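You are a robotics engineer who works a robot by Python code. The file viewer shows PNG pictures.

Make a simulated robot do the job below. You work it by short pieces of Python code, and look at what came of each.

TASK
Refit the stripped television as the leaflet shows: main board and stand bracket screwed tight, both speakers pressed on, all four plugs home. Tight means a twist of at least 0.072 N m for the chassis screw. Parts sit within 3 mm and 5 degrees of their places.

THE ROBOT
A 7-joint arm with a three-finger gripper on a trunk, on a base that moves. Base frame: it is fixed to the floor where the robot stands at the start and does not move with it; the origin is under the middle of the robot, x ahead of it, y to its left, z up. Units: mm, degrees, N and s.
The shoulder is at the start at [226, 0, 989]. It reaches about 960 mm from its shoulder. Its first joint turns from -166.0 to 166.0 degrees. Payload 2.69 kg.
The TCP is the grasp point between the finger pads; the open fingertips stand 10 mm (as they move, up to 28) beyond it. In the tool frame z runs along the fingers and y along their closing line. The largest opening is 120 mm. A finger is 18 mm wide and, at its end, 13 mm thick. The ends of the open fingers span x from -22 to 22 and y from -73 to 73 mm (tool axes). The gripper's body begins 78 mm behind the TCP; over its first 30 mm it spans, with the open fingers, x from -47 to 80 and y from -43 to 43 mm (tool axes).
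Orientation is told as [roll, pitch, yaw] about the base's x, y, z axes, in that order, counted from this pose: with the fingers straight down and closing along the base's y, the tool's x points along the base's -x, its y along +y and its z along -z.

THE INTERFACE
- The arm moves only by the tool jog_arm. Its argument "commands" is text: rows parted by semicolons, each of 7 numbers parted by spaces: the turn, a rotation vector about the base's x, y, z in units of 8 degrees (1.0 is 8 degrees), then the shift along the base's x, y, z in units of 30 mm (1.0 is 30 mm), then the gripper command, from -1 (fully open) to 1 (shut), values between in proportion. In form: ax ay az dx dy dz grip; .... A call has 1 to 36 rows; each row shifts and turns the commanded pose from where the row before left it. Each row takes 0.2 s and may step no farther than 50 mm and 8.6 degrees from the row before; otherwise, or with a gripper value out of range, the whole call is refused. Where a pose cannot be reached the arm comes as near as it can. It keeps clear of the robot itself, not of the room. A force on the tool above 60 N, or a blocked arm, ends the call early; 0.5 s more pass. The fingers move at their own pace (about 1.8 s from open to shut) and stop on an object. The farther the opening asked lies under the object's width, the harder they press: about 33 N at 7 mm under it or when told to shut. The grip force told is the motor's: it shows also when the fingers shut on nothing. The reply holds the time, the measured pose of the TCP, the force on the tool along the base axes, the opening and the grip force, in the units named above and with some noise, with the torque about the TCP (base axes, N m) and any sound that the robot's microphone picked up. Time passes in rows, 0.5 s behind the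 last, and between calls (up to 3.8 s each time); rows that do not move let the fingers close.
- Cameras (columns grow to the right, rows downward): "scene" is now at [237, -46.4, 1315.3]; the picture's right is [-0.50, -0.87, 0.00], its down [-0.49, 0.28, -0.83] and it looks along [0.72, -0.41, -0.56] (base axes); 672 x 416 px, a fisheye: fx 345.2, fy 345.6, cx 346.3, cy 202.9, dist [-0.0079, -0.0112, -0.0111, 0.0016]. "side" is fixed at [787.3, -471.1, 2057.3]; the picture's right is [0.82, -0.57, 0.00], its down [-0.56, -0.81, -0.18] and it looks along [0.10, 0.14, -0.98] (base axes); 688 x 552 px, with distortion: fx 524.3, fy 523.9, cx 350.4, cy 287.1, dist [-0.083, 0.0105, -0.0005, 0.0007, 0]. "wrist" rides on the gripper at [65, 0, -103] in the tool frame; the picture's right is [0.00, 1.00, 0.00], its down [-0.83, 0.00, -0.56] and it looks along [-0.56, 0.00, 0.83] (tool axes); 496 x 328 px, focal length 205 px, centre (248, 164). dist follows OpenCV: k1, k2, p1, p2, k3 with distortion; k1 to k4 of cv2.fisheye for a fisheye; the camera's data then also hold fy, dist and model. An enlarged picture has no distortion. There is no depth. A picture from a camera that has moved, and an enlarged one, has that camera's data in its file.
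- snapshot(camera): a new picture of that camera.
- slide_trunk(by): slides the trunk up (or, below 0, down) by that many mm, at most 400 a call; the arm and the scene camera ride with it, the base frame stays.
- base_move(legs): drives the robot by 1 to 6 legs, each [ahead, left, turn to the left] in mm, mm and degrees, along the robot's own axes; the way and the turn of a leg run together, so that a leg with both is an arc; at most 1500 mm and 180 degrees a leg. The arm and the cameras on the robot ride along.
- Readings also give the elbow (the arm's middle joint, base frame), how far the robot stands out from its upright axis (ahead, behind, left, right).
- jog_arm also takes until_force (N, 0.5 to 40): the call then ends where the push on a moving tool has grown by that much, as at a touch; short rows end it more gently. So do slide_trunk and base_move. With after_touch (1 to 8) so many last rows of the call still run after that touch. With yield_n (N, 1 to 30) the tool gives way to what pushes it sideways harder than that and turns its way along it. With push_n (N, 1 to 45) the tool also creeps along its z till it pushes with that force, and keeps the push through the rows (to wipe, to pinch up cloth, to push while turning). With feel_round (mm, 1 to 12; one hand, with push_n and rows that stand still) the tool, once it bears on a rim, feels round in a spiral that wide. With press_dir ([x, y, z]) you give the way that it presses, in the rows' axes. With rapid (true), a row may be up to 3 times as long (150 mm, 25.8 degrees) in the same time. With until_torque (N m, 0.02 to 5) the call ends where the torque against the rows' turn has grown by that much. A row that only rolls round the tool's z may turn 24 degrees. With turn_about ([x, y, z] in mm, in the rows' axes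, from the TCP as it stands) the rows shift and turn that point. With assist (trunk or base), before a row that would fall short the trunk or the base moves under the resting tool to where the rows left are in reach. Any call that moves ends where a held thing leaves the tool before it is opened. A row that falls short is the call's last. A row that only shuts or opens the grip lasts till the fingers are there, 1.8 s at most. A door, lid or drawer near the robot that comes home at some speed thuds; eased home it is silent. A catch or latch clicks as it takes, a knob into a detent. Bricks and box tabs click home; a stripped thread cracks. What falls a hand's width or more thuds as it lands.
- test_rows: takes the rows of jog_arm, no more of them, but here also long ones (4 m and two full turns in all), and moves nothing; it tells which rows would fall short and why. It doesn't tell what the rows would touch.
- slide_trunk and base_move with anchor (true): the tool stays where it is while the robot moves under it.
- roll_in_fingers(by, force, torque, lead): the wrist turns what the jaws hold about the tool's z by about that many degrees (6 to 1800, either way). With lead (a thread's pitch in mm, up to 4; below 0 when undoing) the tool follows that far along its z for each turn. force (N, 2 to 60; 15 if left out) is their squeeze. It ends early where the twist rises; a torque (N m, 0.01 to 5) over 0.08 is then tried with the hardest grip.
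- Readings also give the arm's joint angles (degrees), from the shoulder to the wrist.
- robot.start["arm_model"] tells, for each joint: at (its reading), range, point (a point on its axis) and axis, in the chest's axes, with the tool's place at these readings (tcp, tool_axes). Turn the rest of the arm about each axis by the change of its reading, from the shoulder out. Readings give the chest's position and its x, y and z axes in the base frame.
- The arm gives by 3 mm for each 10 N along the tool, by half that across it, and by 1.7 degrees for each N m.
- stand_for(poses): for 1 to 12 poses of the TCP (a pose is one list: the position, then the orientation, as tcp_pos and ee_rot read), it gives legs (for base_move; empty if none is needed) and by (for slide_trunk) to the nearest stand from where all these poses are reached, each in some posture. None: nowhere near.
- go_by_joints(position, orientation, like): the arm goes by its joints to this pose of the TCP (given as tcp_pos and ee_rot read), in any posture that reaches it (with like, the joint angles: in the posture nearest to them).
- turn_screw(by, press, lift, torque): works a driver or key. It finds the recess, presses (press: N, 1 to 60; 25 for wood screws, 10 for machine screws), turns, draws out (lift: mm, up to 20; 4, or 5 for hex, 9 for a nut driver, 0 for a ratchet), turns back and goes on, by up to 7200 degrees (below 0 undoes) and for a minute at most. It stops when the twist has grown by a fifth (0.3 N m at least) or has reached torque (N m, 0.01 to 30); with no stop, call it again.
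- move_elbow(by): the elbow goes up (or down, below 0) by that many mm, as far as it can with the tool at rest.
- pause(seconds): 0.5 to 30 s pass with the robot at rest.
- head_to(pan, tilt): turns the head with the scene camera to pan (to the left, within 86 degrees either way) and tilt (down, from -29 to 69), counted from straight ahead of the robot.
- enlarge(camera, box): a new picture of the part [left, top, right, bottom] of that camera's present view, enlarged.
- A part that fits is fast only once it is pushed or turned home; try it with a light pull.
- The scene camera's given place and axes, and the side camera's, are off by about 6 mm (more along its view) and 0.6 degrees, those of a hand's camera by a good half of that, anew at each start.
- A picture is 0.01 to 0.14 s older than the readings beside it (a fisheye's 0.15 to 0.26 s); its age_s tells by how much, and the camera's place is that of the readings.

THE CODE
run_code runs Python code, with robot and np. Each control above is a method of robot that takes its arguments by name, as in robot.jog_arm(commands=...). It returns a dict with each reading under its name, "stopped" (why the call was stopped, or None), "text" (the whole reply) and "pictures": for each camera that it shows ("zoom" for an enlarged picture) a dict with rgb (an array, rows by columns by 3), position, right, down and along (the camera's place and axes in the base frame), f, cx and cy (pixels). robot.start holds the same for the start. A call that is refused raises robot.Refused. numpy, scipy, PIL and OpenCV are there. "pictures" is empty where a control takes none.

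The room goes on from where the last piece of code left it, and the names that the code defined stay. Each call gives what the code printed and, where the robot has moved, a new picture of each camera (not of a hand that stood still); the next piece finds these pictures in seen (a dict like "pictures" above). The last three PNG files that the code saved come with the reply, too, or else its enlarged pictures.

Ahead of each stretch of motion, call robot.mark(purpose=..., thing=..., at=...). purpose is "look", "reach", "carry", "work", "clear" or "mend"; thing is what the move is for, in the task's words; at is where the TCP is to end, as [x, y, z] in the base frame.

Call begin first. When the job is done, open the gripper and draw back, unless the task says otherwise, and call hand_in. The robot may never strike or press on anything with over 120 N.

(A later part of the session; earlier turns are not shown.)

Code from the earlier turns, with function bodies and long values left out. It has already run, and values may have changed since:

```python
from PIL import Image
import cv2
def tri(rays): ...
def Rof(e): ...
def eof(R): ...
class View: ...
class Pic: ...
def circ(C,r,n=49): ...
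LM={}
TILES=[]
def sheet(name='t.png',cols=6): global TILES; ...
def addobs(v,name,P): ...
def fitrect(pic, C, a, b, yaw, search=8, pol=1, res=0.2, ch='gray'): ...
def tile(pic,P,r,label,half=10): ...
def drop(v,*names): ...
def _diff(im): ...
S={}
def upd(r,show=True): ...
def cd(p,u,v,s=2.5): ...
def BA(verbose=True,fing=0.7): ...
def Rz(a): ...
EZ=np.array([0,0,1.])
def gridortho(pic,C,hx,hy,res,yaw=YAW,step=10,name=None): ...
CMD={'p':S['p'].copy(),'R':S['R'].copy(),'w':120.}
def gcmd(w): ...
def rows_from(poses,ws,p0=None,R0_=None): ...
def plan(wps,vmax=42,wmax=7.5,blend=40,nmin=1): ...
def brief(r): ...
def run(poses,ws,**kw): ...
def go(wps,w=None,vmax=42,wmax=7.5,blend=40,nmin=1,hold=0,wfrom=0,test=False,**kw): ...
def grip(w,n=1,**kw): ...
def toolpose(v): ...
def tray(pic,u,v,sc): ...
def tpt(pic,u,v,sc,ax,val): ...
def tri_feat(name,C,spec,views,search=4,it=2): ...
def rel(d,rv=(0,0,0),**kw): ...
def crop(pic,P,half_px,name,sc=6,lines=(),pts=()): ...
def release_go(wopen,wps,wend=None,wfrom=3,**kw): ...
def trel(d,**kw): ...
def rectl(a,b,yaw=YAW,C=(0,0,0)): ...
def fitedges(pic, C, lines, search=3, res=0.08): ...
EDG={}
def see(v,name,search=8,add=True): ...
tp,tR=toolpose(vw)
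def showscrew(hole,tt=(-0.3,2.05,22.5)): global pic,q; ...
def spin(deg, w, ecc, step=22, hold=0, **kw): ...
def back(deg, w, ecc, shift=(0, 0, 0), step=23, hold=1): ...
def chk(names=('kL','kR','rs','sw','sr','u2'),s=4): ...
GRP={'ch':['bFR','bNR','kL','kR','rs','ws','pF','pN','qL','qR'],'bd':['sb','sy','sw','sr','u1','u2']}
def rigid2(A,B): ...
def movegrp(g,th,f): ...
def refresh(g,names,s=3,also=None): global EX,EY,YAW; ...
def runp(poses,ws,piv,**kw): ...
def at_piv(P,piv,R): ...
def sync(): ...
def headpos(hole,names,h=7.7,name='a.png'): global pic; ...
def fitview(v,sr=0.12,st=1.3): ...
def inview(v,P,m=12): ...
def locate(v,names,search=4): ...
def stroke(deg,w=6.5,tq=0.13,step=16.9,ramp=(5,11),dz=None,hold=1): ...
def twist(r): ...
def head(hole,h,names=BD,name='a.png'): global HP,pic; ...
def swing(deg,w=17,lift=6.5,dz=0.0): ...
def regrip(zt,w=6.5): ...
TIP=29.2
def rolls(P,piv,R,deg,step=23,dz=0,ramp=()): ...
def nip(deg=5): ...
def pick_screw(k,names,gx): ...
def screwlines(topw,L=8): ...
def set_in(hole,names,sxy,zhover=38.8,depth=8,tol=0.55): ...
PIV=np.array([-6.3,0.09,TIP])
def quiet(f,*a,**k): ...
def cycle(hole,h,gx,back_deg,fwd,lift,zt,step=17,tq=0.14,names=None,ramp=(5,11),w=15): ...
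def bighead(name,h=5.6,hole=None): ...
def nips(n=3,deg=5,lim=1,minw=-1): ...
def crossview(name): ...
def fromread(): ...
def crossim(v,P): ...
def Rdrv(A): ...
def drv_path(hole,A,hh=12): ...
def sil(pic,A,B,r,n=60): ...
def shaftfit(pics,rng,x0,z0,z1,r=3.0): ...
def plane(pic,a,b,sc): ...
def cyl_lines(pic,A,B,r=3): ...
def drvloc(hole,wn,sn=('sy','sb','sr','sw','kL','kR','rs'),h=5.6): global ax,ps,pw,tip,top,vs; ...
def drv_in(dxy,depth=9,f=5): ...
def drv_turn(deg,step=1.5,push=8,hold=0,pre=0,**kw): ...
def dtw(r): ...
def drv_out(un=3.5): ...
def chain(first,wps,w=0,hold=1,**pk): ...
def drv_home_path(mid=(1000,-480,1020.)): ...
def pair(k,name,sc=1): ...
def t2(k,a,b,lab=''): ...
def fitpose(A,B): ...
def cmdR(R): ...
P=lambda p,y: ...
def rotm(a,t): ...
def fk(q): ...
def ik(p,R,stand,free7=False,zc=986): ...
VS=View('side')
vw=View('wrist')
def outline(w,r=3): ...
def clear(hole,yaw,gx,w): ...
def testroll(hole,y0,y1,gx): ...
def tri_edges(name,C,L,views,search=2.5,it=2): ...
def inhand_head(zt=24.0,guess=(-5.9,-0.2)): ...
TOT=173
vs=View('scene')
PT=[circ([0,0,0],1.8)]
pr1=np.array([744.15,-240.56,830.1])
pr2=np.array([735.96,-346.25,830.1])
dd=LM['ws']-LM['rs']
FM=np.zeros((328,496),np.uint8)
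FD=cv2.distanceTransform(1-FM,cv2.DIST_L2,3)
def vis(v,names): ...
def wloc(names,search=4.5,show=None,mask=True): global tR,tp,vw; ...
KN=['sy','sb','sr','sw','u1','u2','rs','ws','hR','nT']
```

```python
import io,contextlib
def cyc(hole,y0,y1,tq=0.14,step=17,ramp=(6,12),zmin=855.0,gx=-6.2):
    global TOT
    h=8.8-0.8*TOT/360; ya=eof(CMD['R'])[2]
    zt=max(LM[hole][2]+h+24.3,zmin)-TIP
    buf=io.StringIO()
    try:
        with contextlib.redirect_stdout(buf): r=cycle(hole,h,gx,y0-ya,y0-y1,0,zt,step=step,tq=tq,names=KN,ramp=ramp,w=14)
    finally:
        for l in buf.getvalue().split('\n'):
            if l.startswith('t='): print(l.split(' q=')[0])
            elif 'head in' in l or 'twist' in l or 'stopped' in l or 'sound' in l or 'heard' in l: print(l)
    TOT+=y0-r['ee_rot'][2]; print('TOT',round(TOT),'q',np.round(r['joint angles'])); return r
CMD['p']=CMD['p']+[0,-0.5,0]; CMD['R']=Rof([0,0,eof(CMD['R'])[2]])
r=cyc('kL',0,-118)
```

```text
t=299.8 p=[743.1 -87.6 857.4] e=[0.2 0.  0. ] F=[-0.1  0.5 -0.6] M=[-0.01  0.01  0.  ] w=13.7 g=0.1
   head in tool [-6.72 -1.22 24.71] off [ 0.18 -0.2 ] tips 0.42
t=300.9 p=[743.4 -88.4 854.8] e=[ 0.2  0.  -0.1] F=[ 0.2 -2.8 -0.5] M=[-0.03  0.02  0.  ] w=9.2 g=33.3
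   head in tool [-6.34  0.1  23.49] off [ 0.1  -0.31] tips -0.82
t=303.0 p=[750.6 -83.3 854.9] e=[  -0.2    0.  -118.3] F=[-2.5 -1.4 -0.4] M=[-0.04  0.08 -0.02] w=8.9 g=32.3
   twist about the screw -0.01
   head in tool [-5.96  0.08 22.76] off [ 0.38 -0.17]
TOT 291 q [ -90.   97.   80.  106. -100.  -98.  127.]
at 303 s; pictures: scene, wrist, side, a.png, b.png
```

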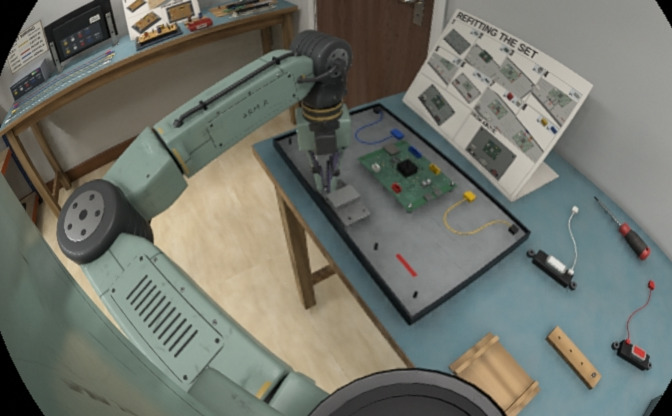

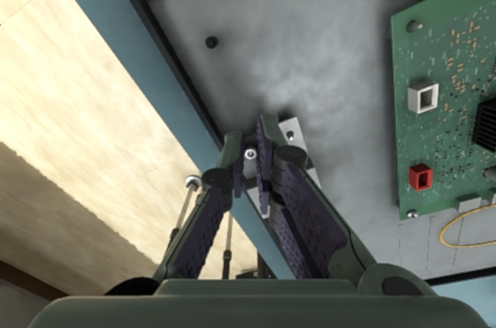

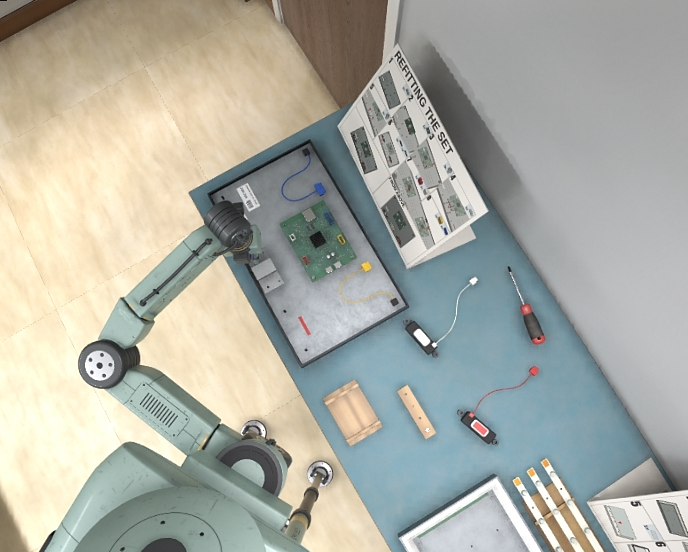

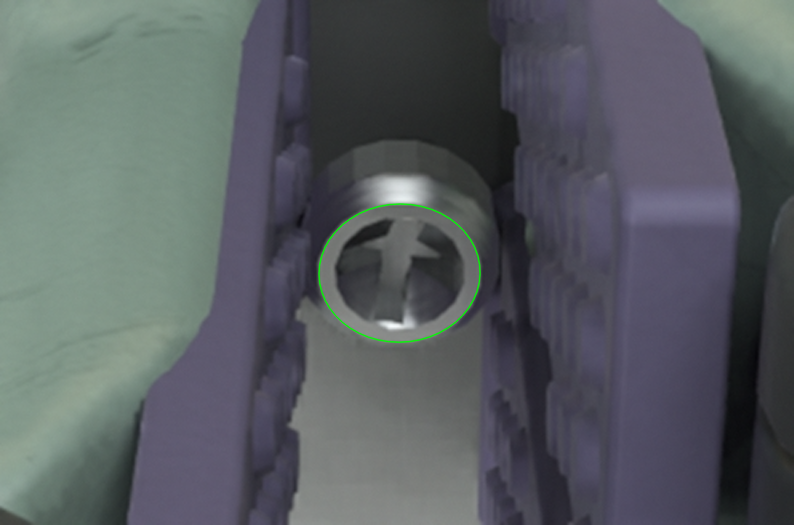

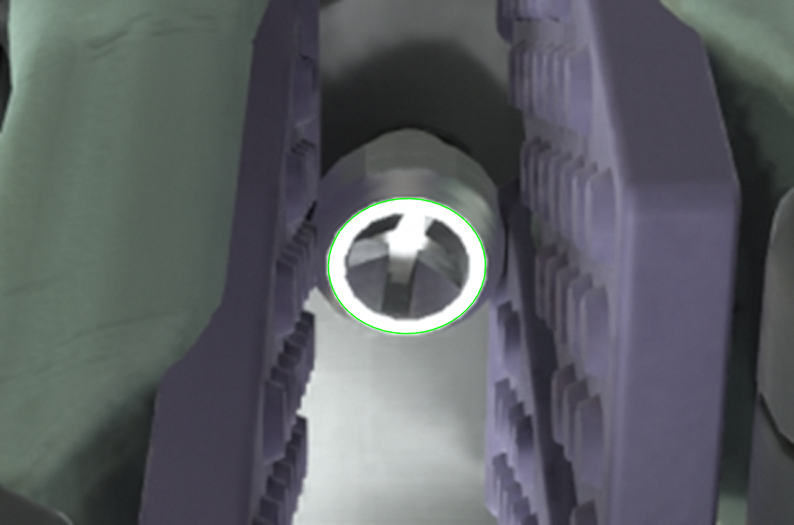

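```python
COR=np.zeros(3)
def qrun(f,*a,**k):
    buf=io.StringIO()
    try:
        with contextlib.redirect_stdout(buf): return f(*a,**k)
    finally:
        for l in buf.getvalue().split('\n'):
            if any(s in l for s in('stopped','sound','heard','short','click','crack','left the')): print('  !',l)
def cyc(hole,y0,y1,tq=0.14,step=17,ramp=(6,12),zmin=855.1,gx=-6.2,w=14):
    global TOT,COR
    h=8.8-0.8*TOT/360; CMD['R']=Rof([0,0,eof(CMD['R'])[2]]); ya=eof(CMD['R'])[2]; zw=max(LM[hole][2]+h+24.2,zmin)
    P0=CMD['p']+CMD['R']@PIV; R=CMD['R']; poses=[at_piv(P0,PIV,R)]+rolls(P0,PIV,R,-(y0-ya)); Re=poses[-1][1]
    poses+=[at_piv(P0+COR,PIV,Re)]
    r=qrun(runp,poses,[w]*len(poses),PIV); PIV[:2]=[gx,0.1]
    t=quiet(head,hole,h,KN); s=f'open {t.round(1)} z{tp[2]-zw:+.1f} off {(HP-LM[hole])[:2].round(1)}'
    assert np.linalg.norm((HP-LM[hole])[:2])<1.2, s
    if abs(t[0]-gx)<0.9 and abs(t[1])<0.9 and abs(tp[2]-zw)<0.7: sync(); r=qrun(grip,0)
    else:
        sync(); e=at_piv([HP[0],HP[1],zw-TIP],PIV,CMD['R'])[0]-CMD['p']; ps_=(CMD['p']+0.7*e,CMD['R']); r=qrun(runp,[ps_]*2,[w,0],PIV); s+=' (trim)'
    t=quiet(head,hole,h,KN); PIV[:2]=t[:2]; s+=f" | shut {t.round(1)} z{tp[2]-zw:+.1f} F{r['wrist_force']}"
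    assert 4.6<abs(t[0])<8.4 and r['gripper_width']>8, s
    dz=-0.8*(y0-y1)/360 if zw>zmin+0.1 else 0
    COR=np.array([0,0,np.clip(0.6*(zw-tp[2]),-0.6,0.6)])+np.r_[0.08*np.array(r['wrist_force'][:2]),0]
    r=qrun(stroke,y0-y1,w=0,tq=tq,step=step,ramp=ramp,dz=dz,hold=0)
    TOT+=y0-r['ee_rot'][2]; print(s,f"| end F{r['wrist_force']} tw {twist(r):.3f} w {r['gripper_width']} yaw {r['ee_rot'][2]} TOT {TOT:.0f}"); return r
COR=np.array([0,-0.2,0.5])
for i in range(4):
    r=cyc('kL',0,-118)
    if r['stopped'] or r['gripper_width']<8: break
```

```text
open [-6.4  0.  24.3] z+0.1 off [ 0.1 -0.3] | shut [-6.5  0.1 24.1] z-0.1 F[-0.2, 0.1, -0.4] | end F[-2.8, -2.9, 0.2] tw -0.022 w 9.3 yaw -118.2 TOT 410
open [-6.1  0.5 25.6] z+1.4 off [ 0.1 -0.3] (trim) | shut [-5.   0.  23.9] z-0.4 F[-0.4, 0.1, -0.2] | end F[-0.8, 0.7, 0.6] tw 0.005 w 8.9 yaw -117.8 TOT 527
open [-5.8  0.2 23.7] z-0.5 off [ 0.1 -0.4] | shut [-5.8  0.1 23.7] z-0.5 F[-0.3, 0.1, -0.2] | end F[-2.1, 1.1, -0.3] tw 0.004 w 8.9 yaw -118.2 TOT 646
open [-5.6  0.1 24.6] z+0.4 off [ 0.  -0.4] | shut [-5.1  0.1 25.9] z+1.7 F[0.6, 0.6, 0.1] | end F[1.7, -0.1, 1.5] tw 0.012 w 8.8 yaw -118.2 TOT 764
at 324 s; pictures: scene, wrist, side, a.png
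```

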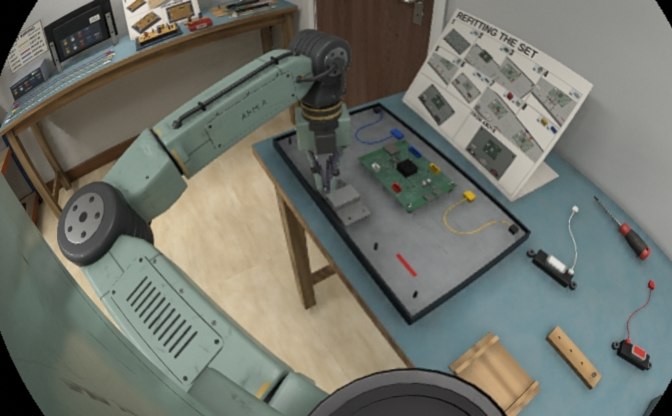

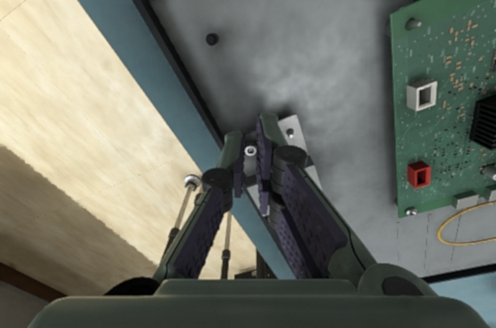

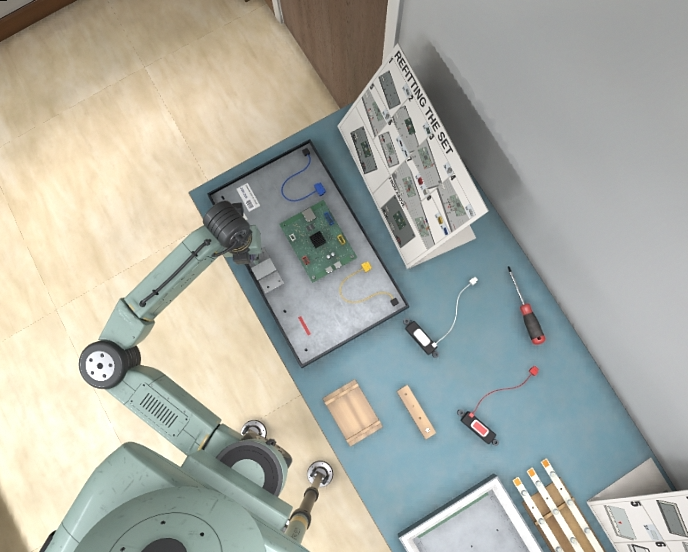

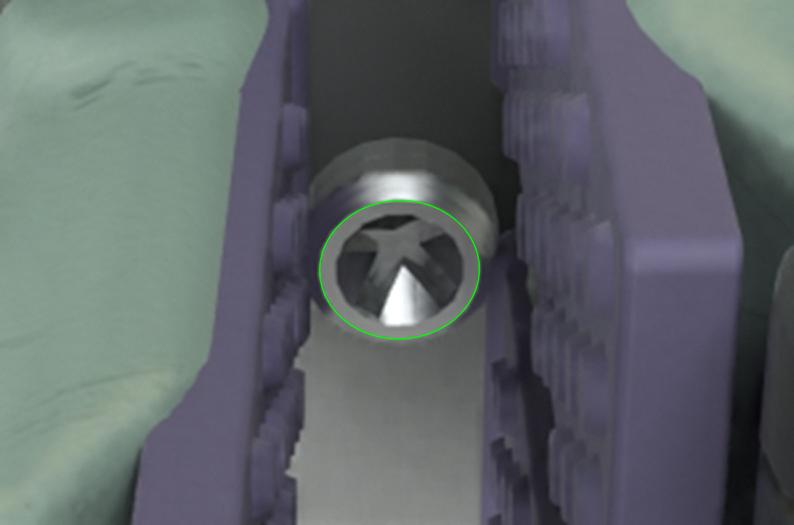

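```python
def headz(hole):
    global vs
    vs=View('scene'); quiet(locate,vs,['sy','sb','sr','sw','rs','u1','u2','w1','r1','hR' if hole=='kL' else 'nT']); TILES.clear()
    h=8.8-0.8*TOT/360; C=LM[hole]+[0,0,h]; p_=vs.at(C,14); P=fitedges(p_,C,[circ([0,0,0],3.6),circ([0,0,0],2.87)],2.0)
    o=vs.pose()[0]; Q,e=tri([(o,(P-o)/np.linalg.norm(P-o)),(np.r_[HP[:2],0],EZ)]); print('model',round(h,2),'seen',round(Q[2]-LM[hole][2],2),np.round(e,2))
    crop(p_,C,60,'b.png',6,lines=[circ(P,3.6)])
headz('kL')
```

```text
model 7.1 seen 7.74 [0.12 0.12]
at 324 s; pictures: b.png
```

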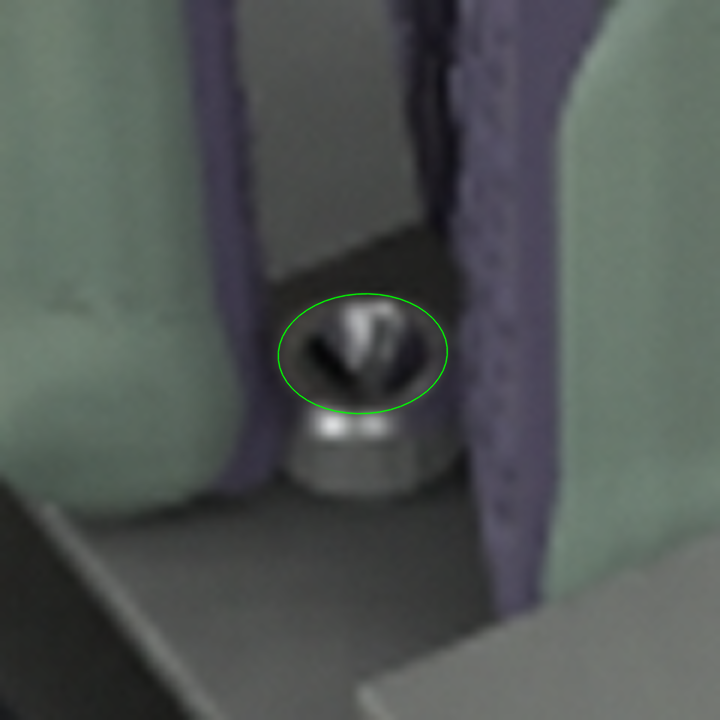

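```python
COR=np.array([-0.6,0,-1.1])
for i in range(7):
    r=cyc('kL',0,-118,tq=0.11)
    if r['stopped'] or r['gripper_width']<8 or twist(r)>0.06: break
headz('kL')
```

```text
open [-6.1 -0.1 24.3] z+0.1 off [ 0.1 -0.4] | shut [-6.3  0.1 23.8] z-0.4 F[-0.7, -0.5, 1.5] | end F[-0.1, -0.4, -0.2] tw 0.039 w 8.9 yaw -118.2 TOT 882
open [-6.5  0.5 24.5] z+0.3 off [ 0.2 -0.2] | shut [-6.8  0.1 24.5] z+0.2 F[0.4, 1.3, 0.4] | end F[-3.0, 0.1, 0.8] tw -0.041 w 9.0 yaw -118.4 TOT 1000
open [-5.1  0.5 24.8] z+0.3 off [ 0.2 -0.1] (trim) | shut [-6.   0.1 24.8] z+0.4 F[-0.9, -0.3, -0.2] | end F[3.5, -2.8, 1.2] tw 0.023 w 8.8 yaw -118.1 TOT 1118
open [-7.1 -0.6 24.9] z+0.2 off [ 0.1 -0.1] (trim) | shut [-6.8  0.1 24.5] z-0.2 F[-0.4, 0.2, 0.4] | end F[-4.8, -0.2, 1.6] tw 0.028 w 8.8 yaw -118.3 TOT 1237
open [-5.9  0.2 25.2] z+0.2 off [0.1 0.2] | shut [-6.   0.1 25. ] z-0.0 F[0.5, -0.3, 0.0] | end F[0.8, -0.1, 1.6] tw -0.005 w 8.7 yaw -118.5 TOT 1355
  !     joints allow a turn about the tool's z of: [60.0, -220.0] | stopped in row 8: the torque grew by the amount asked; the commanded pose is now the measured one
open [-7.4 -0.5 25.3] z+0.0 off [0.1 0.2] (trim) | shut [-5.8  0.1 24.9] z-0.3 F[0.4, -2.6, 1.7] | end F[-1.2, -0.9, 1.1] tw -0.034 w 8.8 yaw -95.5 TOT 1451
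model 5.58 seen 6.01 [0.35 0.35]
at 358 s; pictures: scene, wrist, side, a.png, b.png
```

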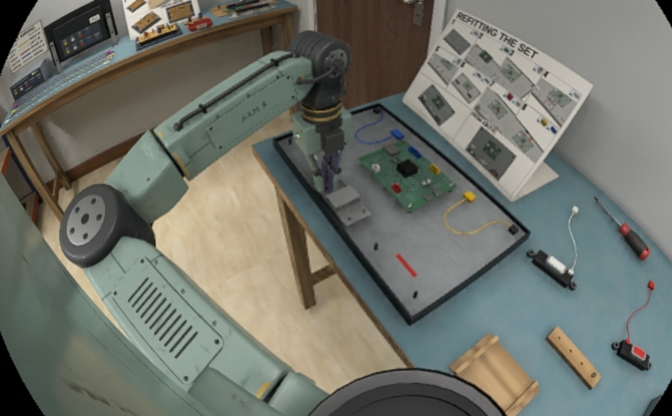

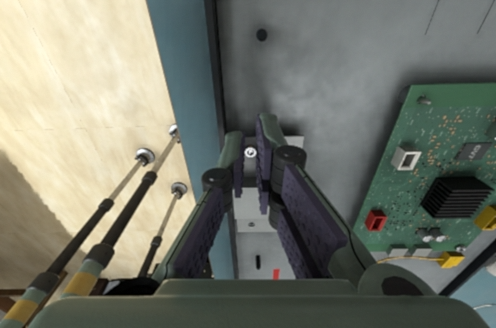

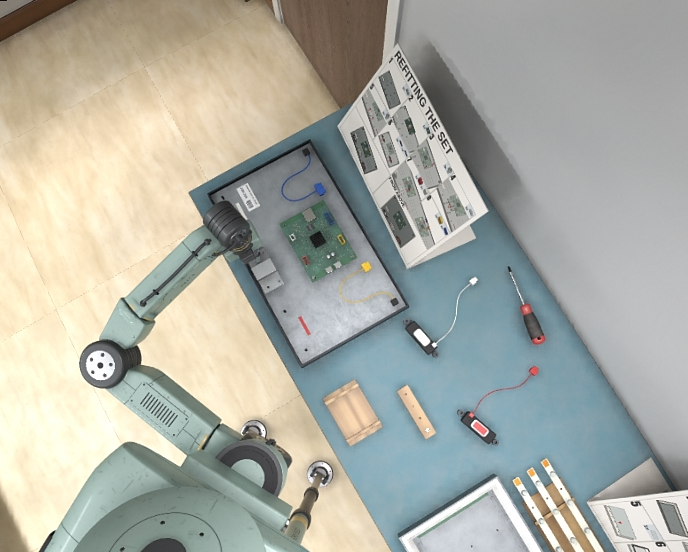

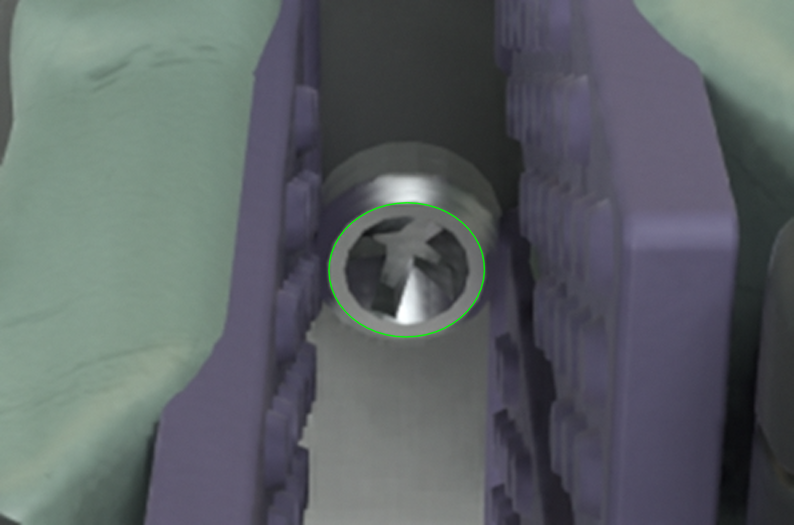

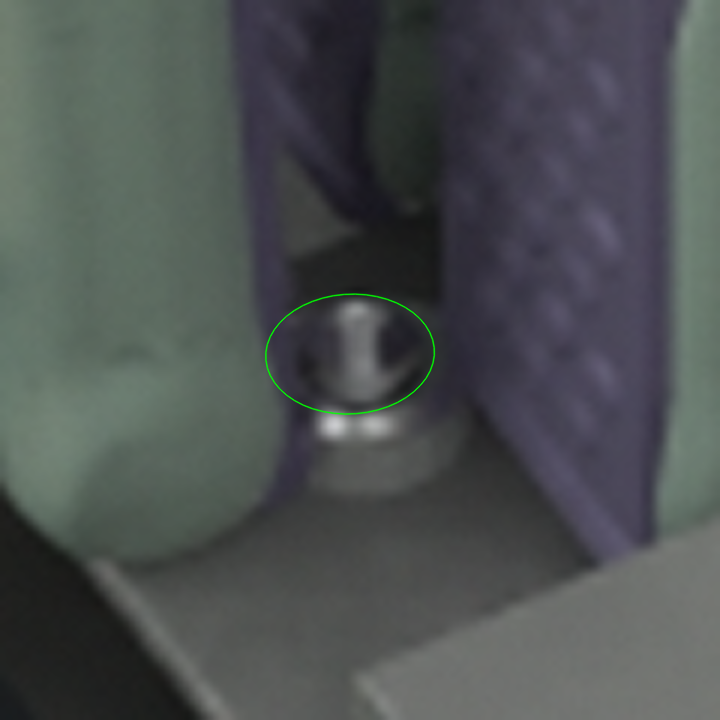

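```python
def crossnow(name='c.png',hole='kL'):
    t=quiet(head,hole,5.7,KN); print(t); return crossim(vw,HP)
im0=crossnow()
nips(3,5,lim=0.06,minw=8)
im1=crossnow(); Image.fromarray(np.hstack([im0,im1])).save('c.png')
```

```text
[-5.86  0.09 24.93]
t=358.6 p=[749.8 -83.3 854. ] e=[  -0.2    0.  -100.1] F=[-2.   1.   0.7] M=[0.06 0.05 0.07] w=8.8 g=33.2 q=[-90.  96.  79. 106. -98. -99. 108.] chest=[ 438.7 -549.1  986.9]
    joints allow a turn about the tool's z of: [60.0, -230.0]
t=359.3 p=[750.4 -82.  855. ] e=[  -0.2    0.1 -104.7] F=[0.7 0.1 2.3] M=[ 0.   -0.01  0.13] w=8.8 g=32.8 q=[ -90.   95.   79.  106.  -98. -100.  113.] chest=[ 438.8 -549.3  987. ]
    joints allow a turn about the tool's z of: [50.0, -240.0]
twists [0.082, 0.126] mean 0.104
[-6.02  0.14 25.15]
at 359 s; pictures: scene, wrist, side, a.png, c.png
```

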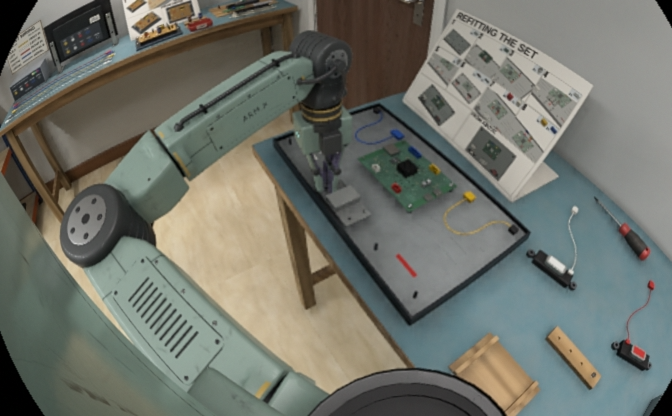

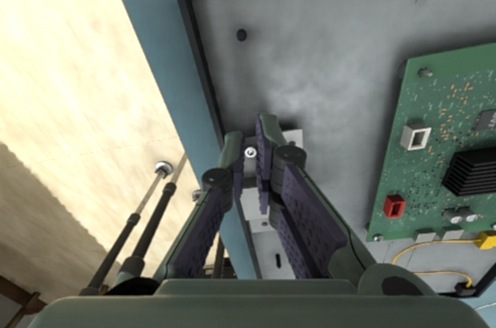

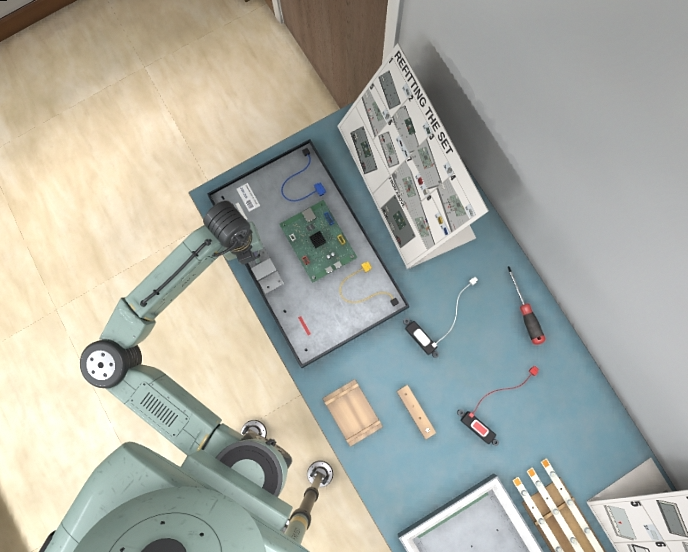

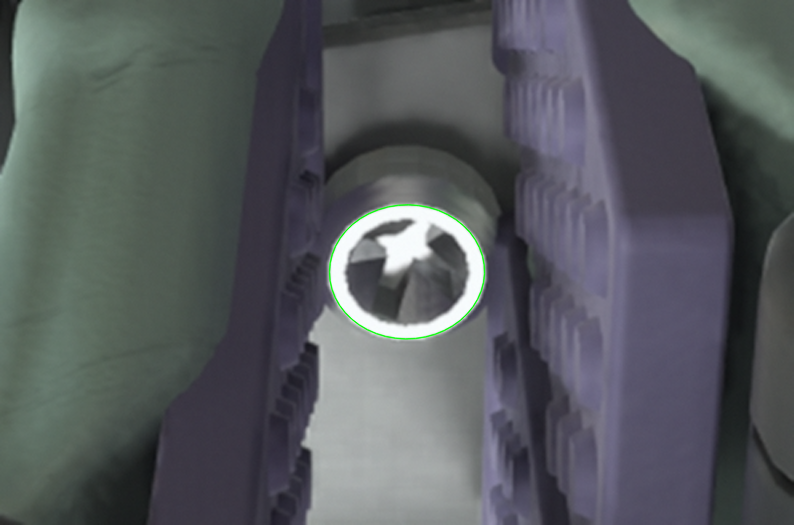

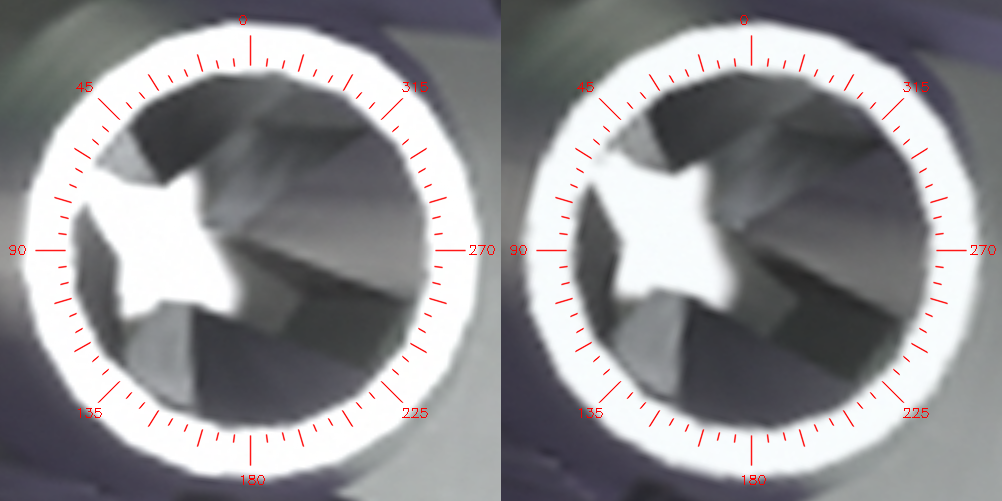

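```python
CROSS={'kL':52}
sync(); robot.mark(purpose='clear',thing='left stand bracket screw',at=[float(x) for x in CMD['p']])
grip(15)
Rs_=Rof([0,0,-100]); pg=at_piv(LM['s3'],[6.2,0.1,24.3],Rs_)[0]
robot.mark(purpose='reach',thing='second chassis screw for the stand bracket',at=[float(x) for x in pg])
r=go([(CMD['p']+[0,0,55],None),(pg+[0,0,58],Rs_),(pg+[0,0,10],Rs_)],w=18.2,wfrom=3,blend=28,hold=1)
SN=['s3','w1','w2','r1','r2']; wloc(SN,show='s3'); sheet()
```

```text
t=359.9 p=[749.2 -82.9 857. ] e=[  -0.3    0.  -104.9] F=[-1.9 -0.1  3.9] M=[ 0.02 -0.01  0.  ] w=14.3 g=0.1 q=[ -90.   95.   78.  106.  -98. -100.  113.] chest=[ 438.6 -549.3  987. ]
    mean force: [-1.29, 0.66, 3.11] | joints allow a turn about the tool's z of: [50.0, -240.0]
    aim [750.63 -82.14 854.94] err [-1.43 -0.76  2.06] [0.08 0.29 0.6 ]
t=364.2 p=[ 866.4 -668.4  850. ] e=[ -0.2   0.  -99.8] F=[0.1 0.3 0. ] M=[ 0.03 -0.01 -0.01] w=18.6 g=0.1 q=[ -15.  105.   81.  126. -108.  -88.   13.] chest=[ 438.8 -549.2  986.6]
    joints allow a turn about the tool's z of: [160.0, -190.0]
    aim [ 865.86 -665.82  850.24] err [ 0.54 -2.58 -0.24] [0.03 0.2  0.2 ]
view wrist 188 d [ 0.13  0.05 -0.06  0.67 -0.41 -1.01] {'r1': 0.04, 'r2': 0.04, 's3': 0.02} of 3
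tool [ 866.26 -667.49  848.25] [ -0.15   0.04 -99.61] cmd-tool [-0.41  1.67  1.99]
s3 [ 7.76 -0.46 32.31]
at 364 s; pictures: scene, wrist, side, t.png
```

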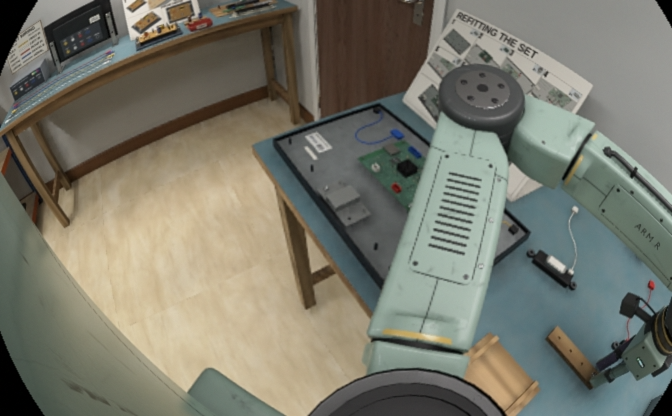

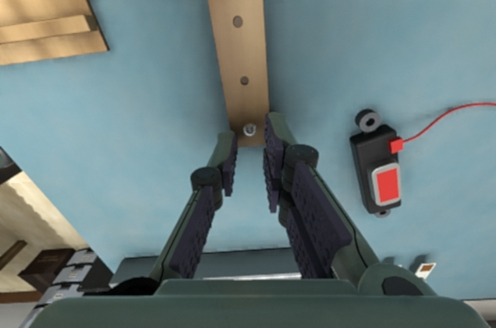

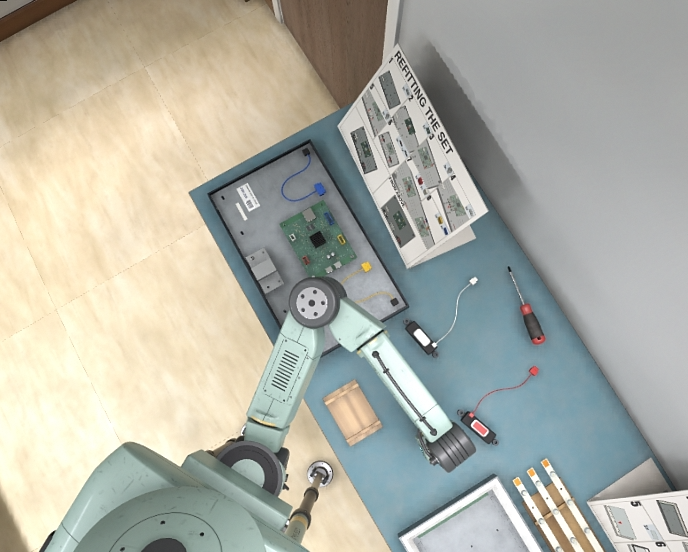

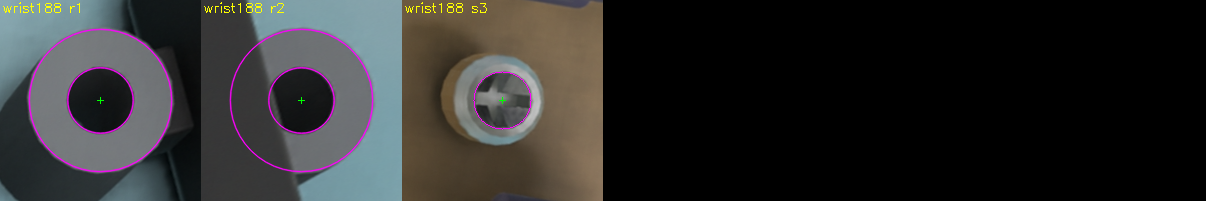

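```python
t=pick_screw('s3',['s3','r1','r2'],6.2)
sxy=inhand_head(24.0,(6.2,0)); print(sxy)
for k in ['ws','sw','sr','sb','hR']: print(k,(see(VS,k,3,False)-LM[k])[:2],end='; ')
vs=View('scene'); locate(vs,['ws','sw','hR','w1','w2']); 
EDG['lT']=EDG['nT']; LM['lT']=tri_edges('lT',LM['kL']+[0,0,5.9],EDG['nT'],[vs,VS],1.0); GRP['ch'].append('lT'); sheet()
```

```text
t=365.0 p=[ 865.8 -666.6  841. ] e=[ -0.2   0.  -99.8] F=[-0.7  0.3  0. ] M=[-0.01 -0.03 -0.02] w=18.6 g=0.1 q=[ -15.  105.   82.  127. -107.  -87.   12.] chest=[ 438.8 -549.2  986.6]
    joints allow a turn about the tool's z of: [160.0, -190.0]
    aim [ 865.86 -665.82  840.24] err [-0.06 -0.78  0.76] [0.03 0.2  0.2 ]
view wrist 189 d [ 0.06 -0.01  0.02  0.8   1.7   0.75] {'r1': 0.04, 'r2': 0.02, 's3': 0.02} of 3
tool [ 866.43 -664.98  840.89] [ -0.02   0.06 -99.61] cmd-tool [-0.57 -0.84 -0.65]
screw in tool [ 5.25 -0.27 24.95]
t=365.9 p=[ 864.7 -666.7  841.7] e=[ -0.2   0.  -99.8] F=[-0.1  0.7  0.8] M=[ 0.01 -0.04  0.04] w=8.7 g=30.4 q=[ -15.  105.   82.  127. -107.  -87.   12.] chest=[ 438.8 -549.2  986.6]
    joints allow a turn about the tool's z of: [160.0, -190.0]
    aim [ 865.86 -665.82  840.24] err [-1.16 -0.88  1.46] [0.03 0.2  0.2 ]
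view wrist 190 d [-0.04  0.1   0.06  1.11  0.5  -0.59] {'r1': 0.19, 'r2': 0.1, 's3': 0.12} of 3
tool [ 865.89 -666.    839.91] [ -0.1   -0.09 -99.67] cmd-tool [-0.03  0.18  0.33]
screw in tool [ 6.41  0.12 23.96]
[ 6.35  0.04 24.  ]
ws [-0.25 -0.08]; sw [-0.23  0.02]; sr [-0.2   0.04]; sb [-0.15  0.07]; hR [-0.62 -0.82]; view scene 191 d [ 0.05 -0.11 -0.07  1.53  0.65 -0.41] {'ws': 0.03, 'sw': 0.04, 'w1': 0.0, 'w2': 0.02} of 5
lT [749.06 -87.75 830.17] [0.01 0.01]
at 366 s; pictures: scene, wrist, side, a.png, t.png
```

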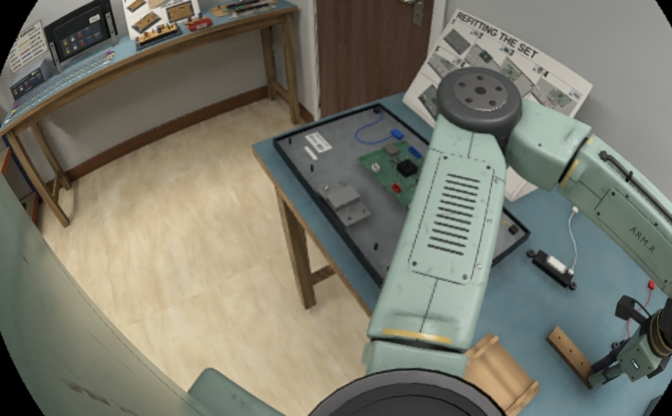

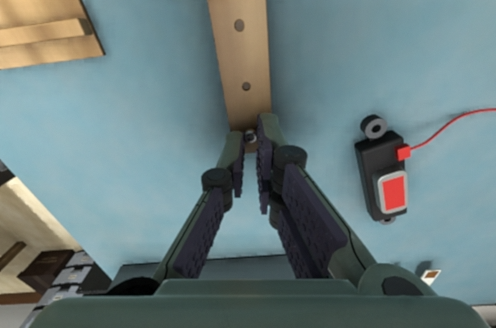

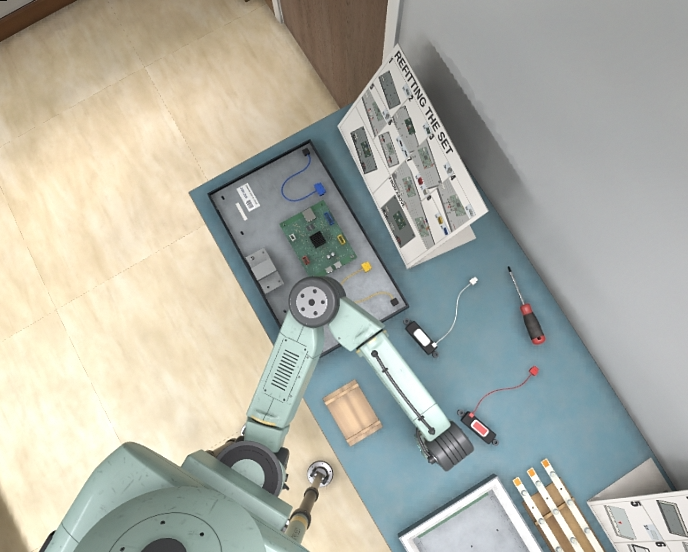

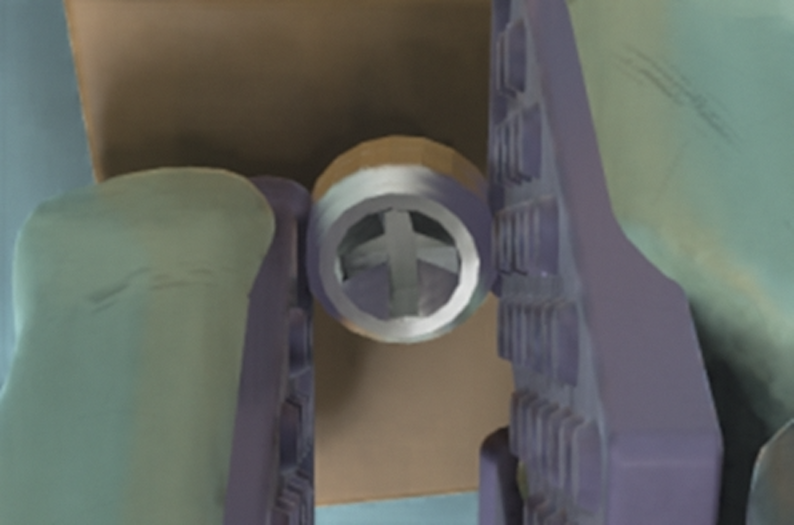

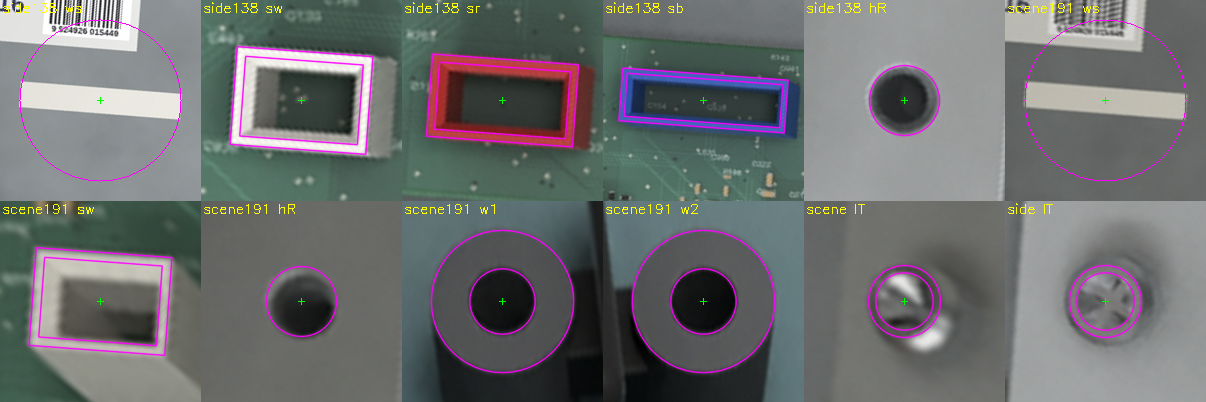

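```python
for k in GRP['ch']+GRP['bd']:
    if k not in('lT','pr1','pr2','pw1','pw2'): LM[k]=LM[k]+[-0.2,0,0]
KN=['sy','sb','sr','sw','u1','u2','rs','ws','lT','nT']
Rk=Rof([0,0,-68]); ph=at_piv(LM['kR'],[sxy[0],sxy[1],43],Rk)[0]; sync()
robot.mark(purpose='carry',thing='chassis screw into the right hole of the stand bracket',at=[float(x) for x in ph-[0,0,10]])
first=[(CMD['p']+[0,0,z],CMD['R']) for z in(2,6)]
poses=chain(first,[(CMD['p']+[0,0,62],None),(ph+[0,0,35],Rk),(ph,Rk)],blend=30,wmax=8.3)
r=run(poses,[0]*len(poses))
wloc(KN,show='kR'); TILES.clear(); s2_=inhand_head(24.0,(6.2,0)); print(s2_)
assert np.linalg.norm(s2_-sxy)<0.4; sxy=s2_
r=set_in('kR',KN,sxy,zhover=39.3)
print(inhand_head(24.0,(6.2,0)))
vs=View('scene'); locate(vs,['sy','sb','sr','rs','u1','u2']); TILES.clear()
vs.at(LM['kR']+[0,0,10],30).save('b.png',1.2)
```

```text
t=370.1 p=[ 743.1 -173.7  870. ] e=[ -0.2  -0.1 -67.6] F=[-0.2  0.1  0.1] M=[ 0.01 -0.03  0.02] w=8.7 g=32.8 q=[ -94.   99.   76.  122. -105.  -98.   63.] chest=[ 438.8 -549.2  986.9]
    joints allow a turn about the tool's z of: [110.0, -110.0]
    aim [ 744.94 -175.3   867.07] err [-1.84  1.6   2.93] [-0.17  0.15  0.4 ]
view wrist 192 d [ 0.12 -0.    0.01 -0.22  0.67  0.64] {'sy': 0.04, 'sr': 0.1, 'sw': 0.04, 'u1': 0.05, 'u2': 0.09} of 5
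tool [ 743.29 -174.38  869.78] [ -0.12   0.14 -67.37] cmd-tool [ 1.65 -0.93 -2.71]
kR [ 4.75  1.37 45.72]
[ 6.35  0.03 24.  ]
t=371.0 p=[ 745.6 -177.3  862.6] e=[ -0.3  -0.1 -67.6] F=[ 0.2 -0.6  0.7] M=[-0.02 -0.01  0.02] w=8.7 g=33.0 q=[ -93.   98.   77.  122. -104.  -97.   62.] chest=[ 438.8 -549.2  986.9]
    joints allow a turn about the tool's z of: [110.0, -120.0]
    aim [ 744.95 -175.3   863.37] err [ 0.65 -2.   -0.77] [-0.21  0.24  0.4 ]
view wrist 193 d [ 0.18 -0.05 -0.04 -0.1   1.25 -0.04] {'sy': 0.08, 'sr': 0.09, 'sw': 0.05, 'u1': 0.09, 'u2': 0.1} of 5
tool [ 745.72 -175.95  862.79] [ -0.16   0.06 -67.35] cmd-tool [-0.77  0.65  0.58]
kR [ 7.2  -0.25 38.73]
t=372.8 p=[ 744.9 -176.3  858.7] e=[ -0.2  -0.2 -67.6] F=[ 0.1 -0.2 -1.2] M=[-0.03  0.   -0.01] w=8.7 g=32.9 q=[ -94.   98.   77.  122. -104.  -97.   62.] chest=[ 438.8 -549.2  986.9]
    joints allow a turn about the tool's z of: [110.0, -140.0] | stopped in row 6: the force on the tool changed by as much as was asked; the commanded pose now lies on the row's line, as far along as the tool got
    aim [ 744.95 -175.3   855.3 ] err [-0.05 -1.    3.4 ] [-0.26  0.11  0.4 ]
view wrist 194 d [ 0.16 -0.05  0.02 -0.84  1.05 -0.04] {'sy': 0.09, 'sr': 0.09, 'sw': 0.06, 'u1': 0.07, 'u2': 0.08} of 5
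tool [ 745.01 -175.09  857.74] [ -0.12   0.01 -67.33] cmd-tool [-0.11 -1.21  0.96]
kR [ 6.17  0.04 33.67]
[ 6.38  0.08 24.  ]
view scene 195 d [-0.03 -0.15 -0.03  1.58  1.16 -0.47] {'sy': 0.06, 'sb': 0.03, 'sr': 0.08, 'rs': 0.03, 'u1': 0.08, 'u2': 0.12} of 6
at 373 s; pictures: scene, wrist, side, b.png
```

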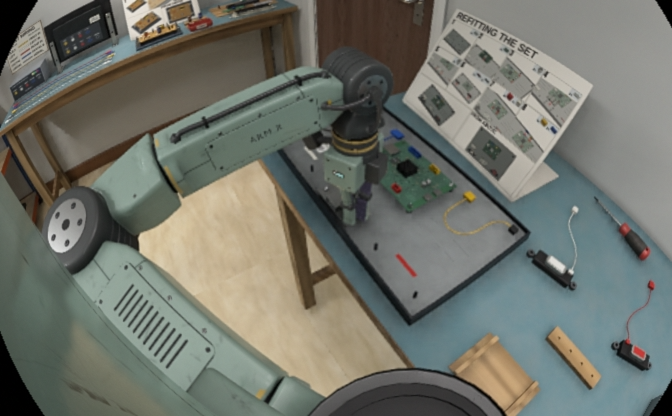

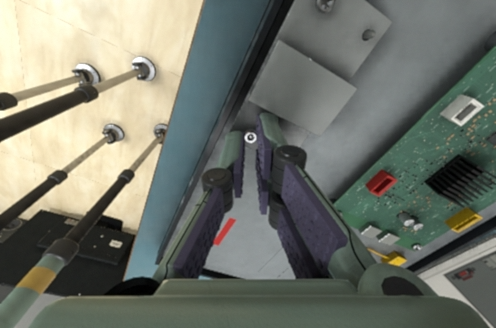

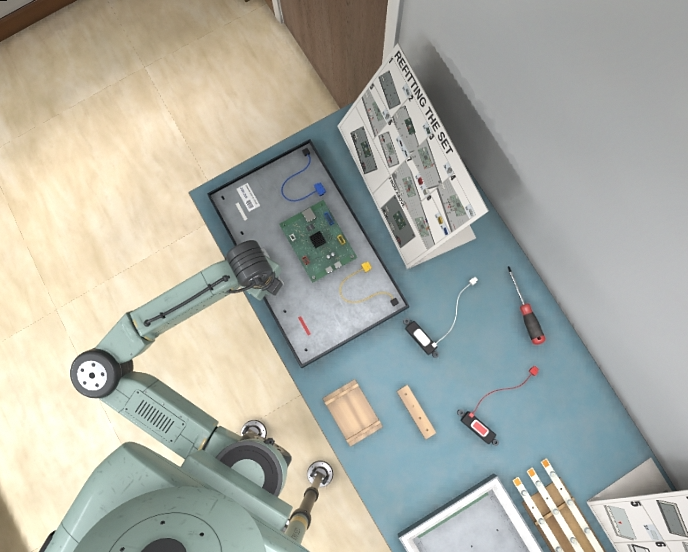

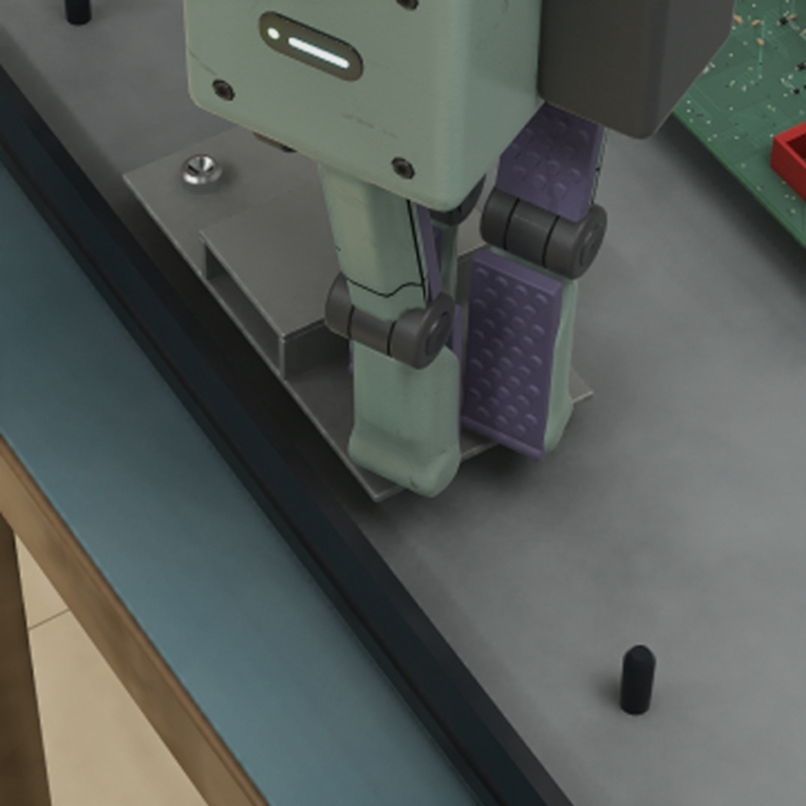

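```python
PIV[:2]=[6.35,0.05]
robot.mark(purpose='work',thing='right stand bracket screw, run it down',at=[float(x) for x in tp])
CMD['R']=Rof([0,0,eof(CMD['R'])[2]]); P0=CMD['p']+CMD['R']@PIV-[0,0,0.7]
poses=[at_piv(P0,PIV,CMD['R'])]+rolls(P0,PIV,CMD['R'],103,14,-0.2,(5,11)); poses+=[poses[-1]]
r=runp(poses,[0]*len(poses),PIV,push_n=2.5); fromread(); print(twist(r)); TOT=103
t=head('kR',8.6,KN); print(t,(HP-LM['kR']),inhand_head(24.0,(6.2,0)))
```

```text
t=375.4 p=[ 736.9 -172.3  858.8] e=[  -0.3   -0.1 -170.8] F=[ 0.8 -0.9  2.3] M=[ 0.  -0.1  0. ] w=8.7 g=33.1 q=[ -92.   86.   71.  123.  -97. -108.  165.] chest=[ 438.8 -549.3  987. ]
    joints allow a turn about the tool's z of: [0.0, -300.0]
0.006468323441618941
view wrist 196 d [ 0.03 -0.02  0.09  1.18  1.21  1.18] {'rs': 0.01, 'lT': 0.01} of 2
tool [ 736.75 -170.67  858.02] [  -0.33   -0.12 -170.5 ] cmd-tool [ 0.15 -1.63  0.78]
head in tool [ 5.82  0.12 25.34] head-hole [-0.17 -0.29]
[ 5.82  0.12 25.34] [-0.17 -0.29  8.6 ] [ 6.48  0.1  24.  ]
at 375 s; pictures: scene, wrist, side, a.png
```

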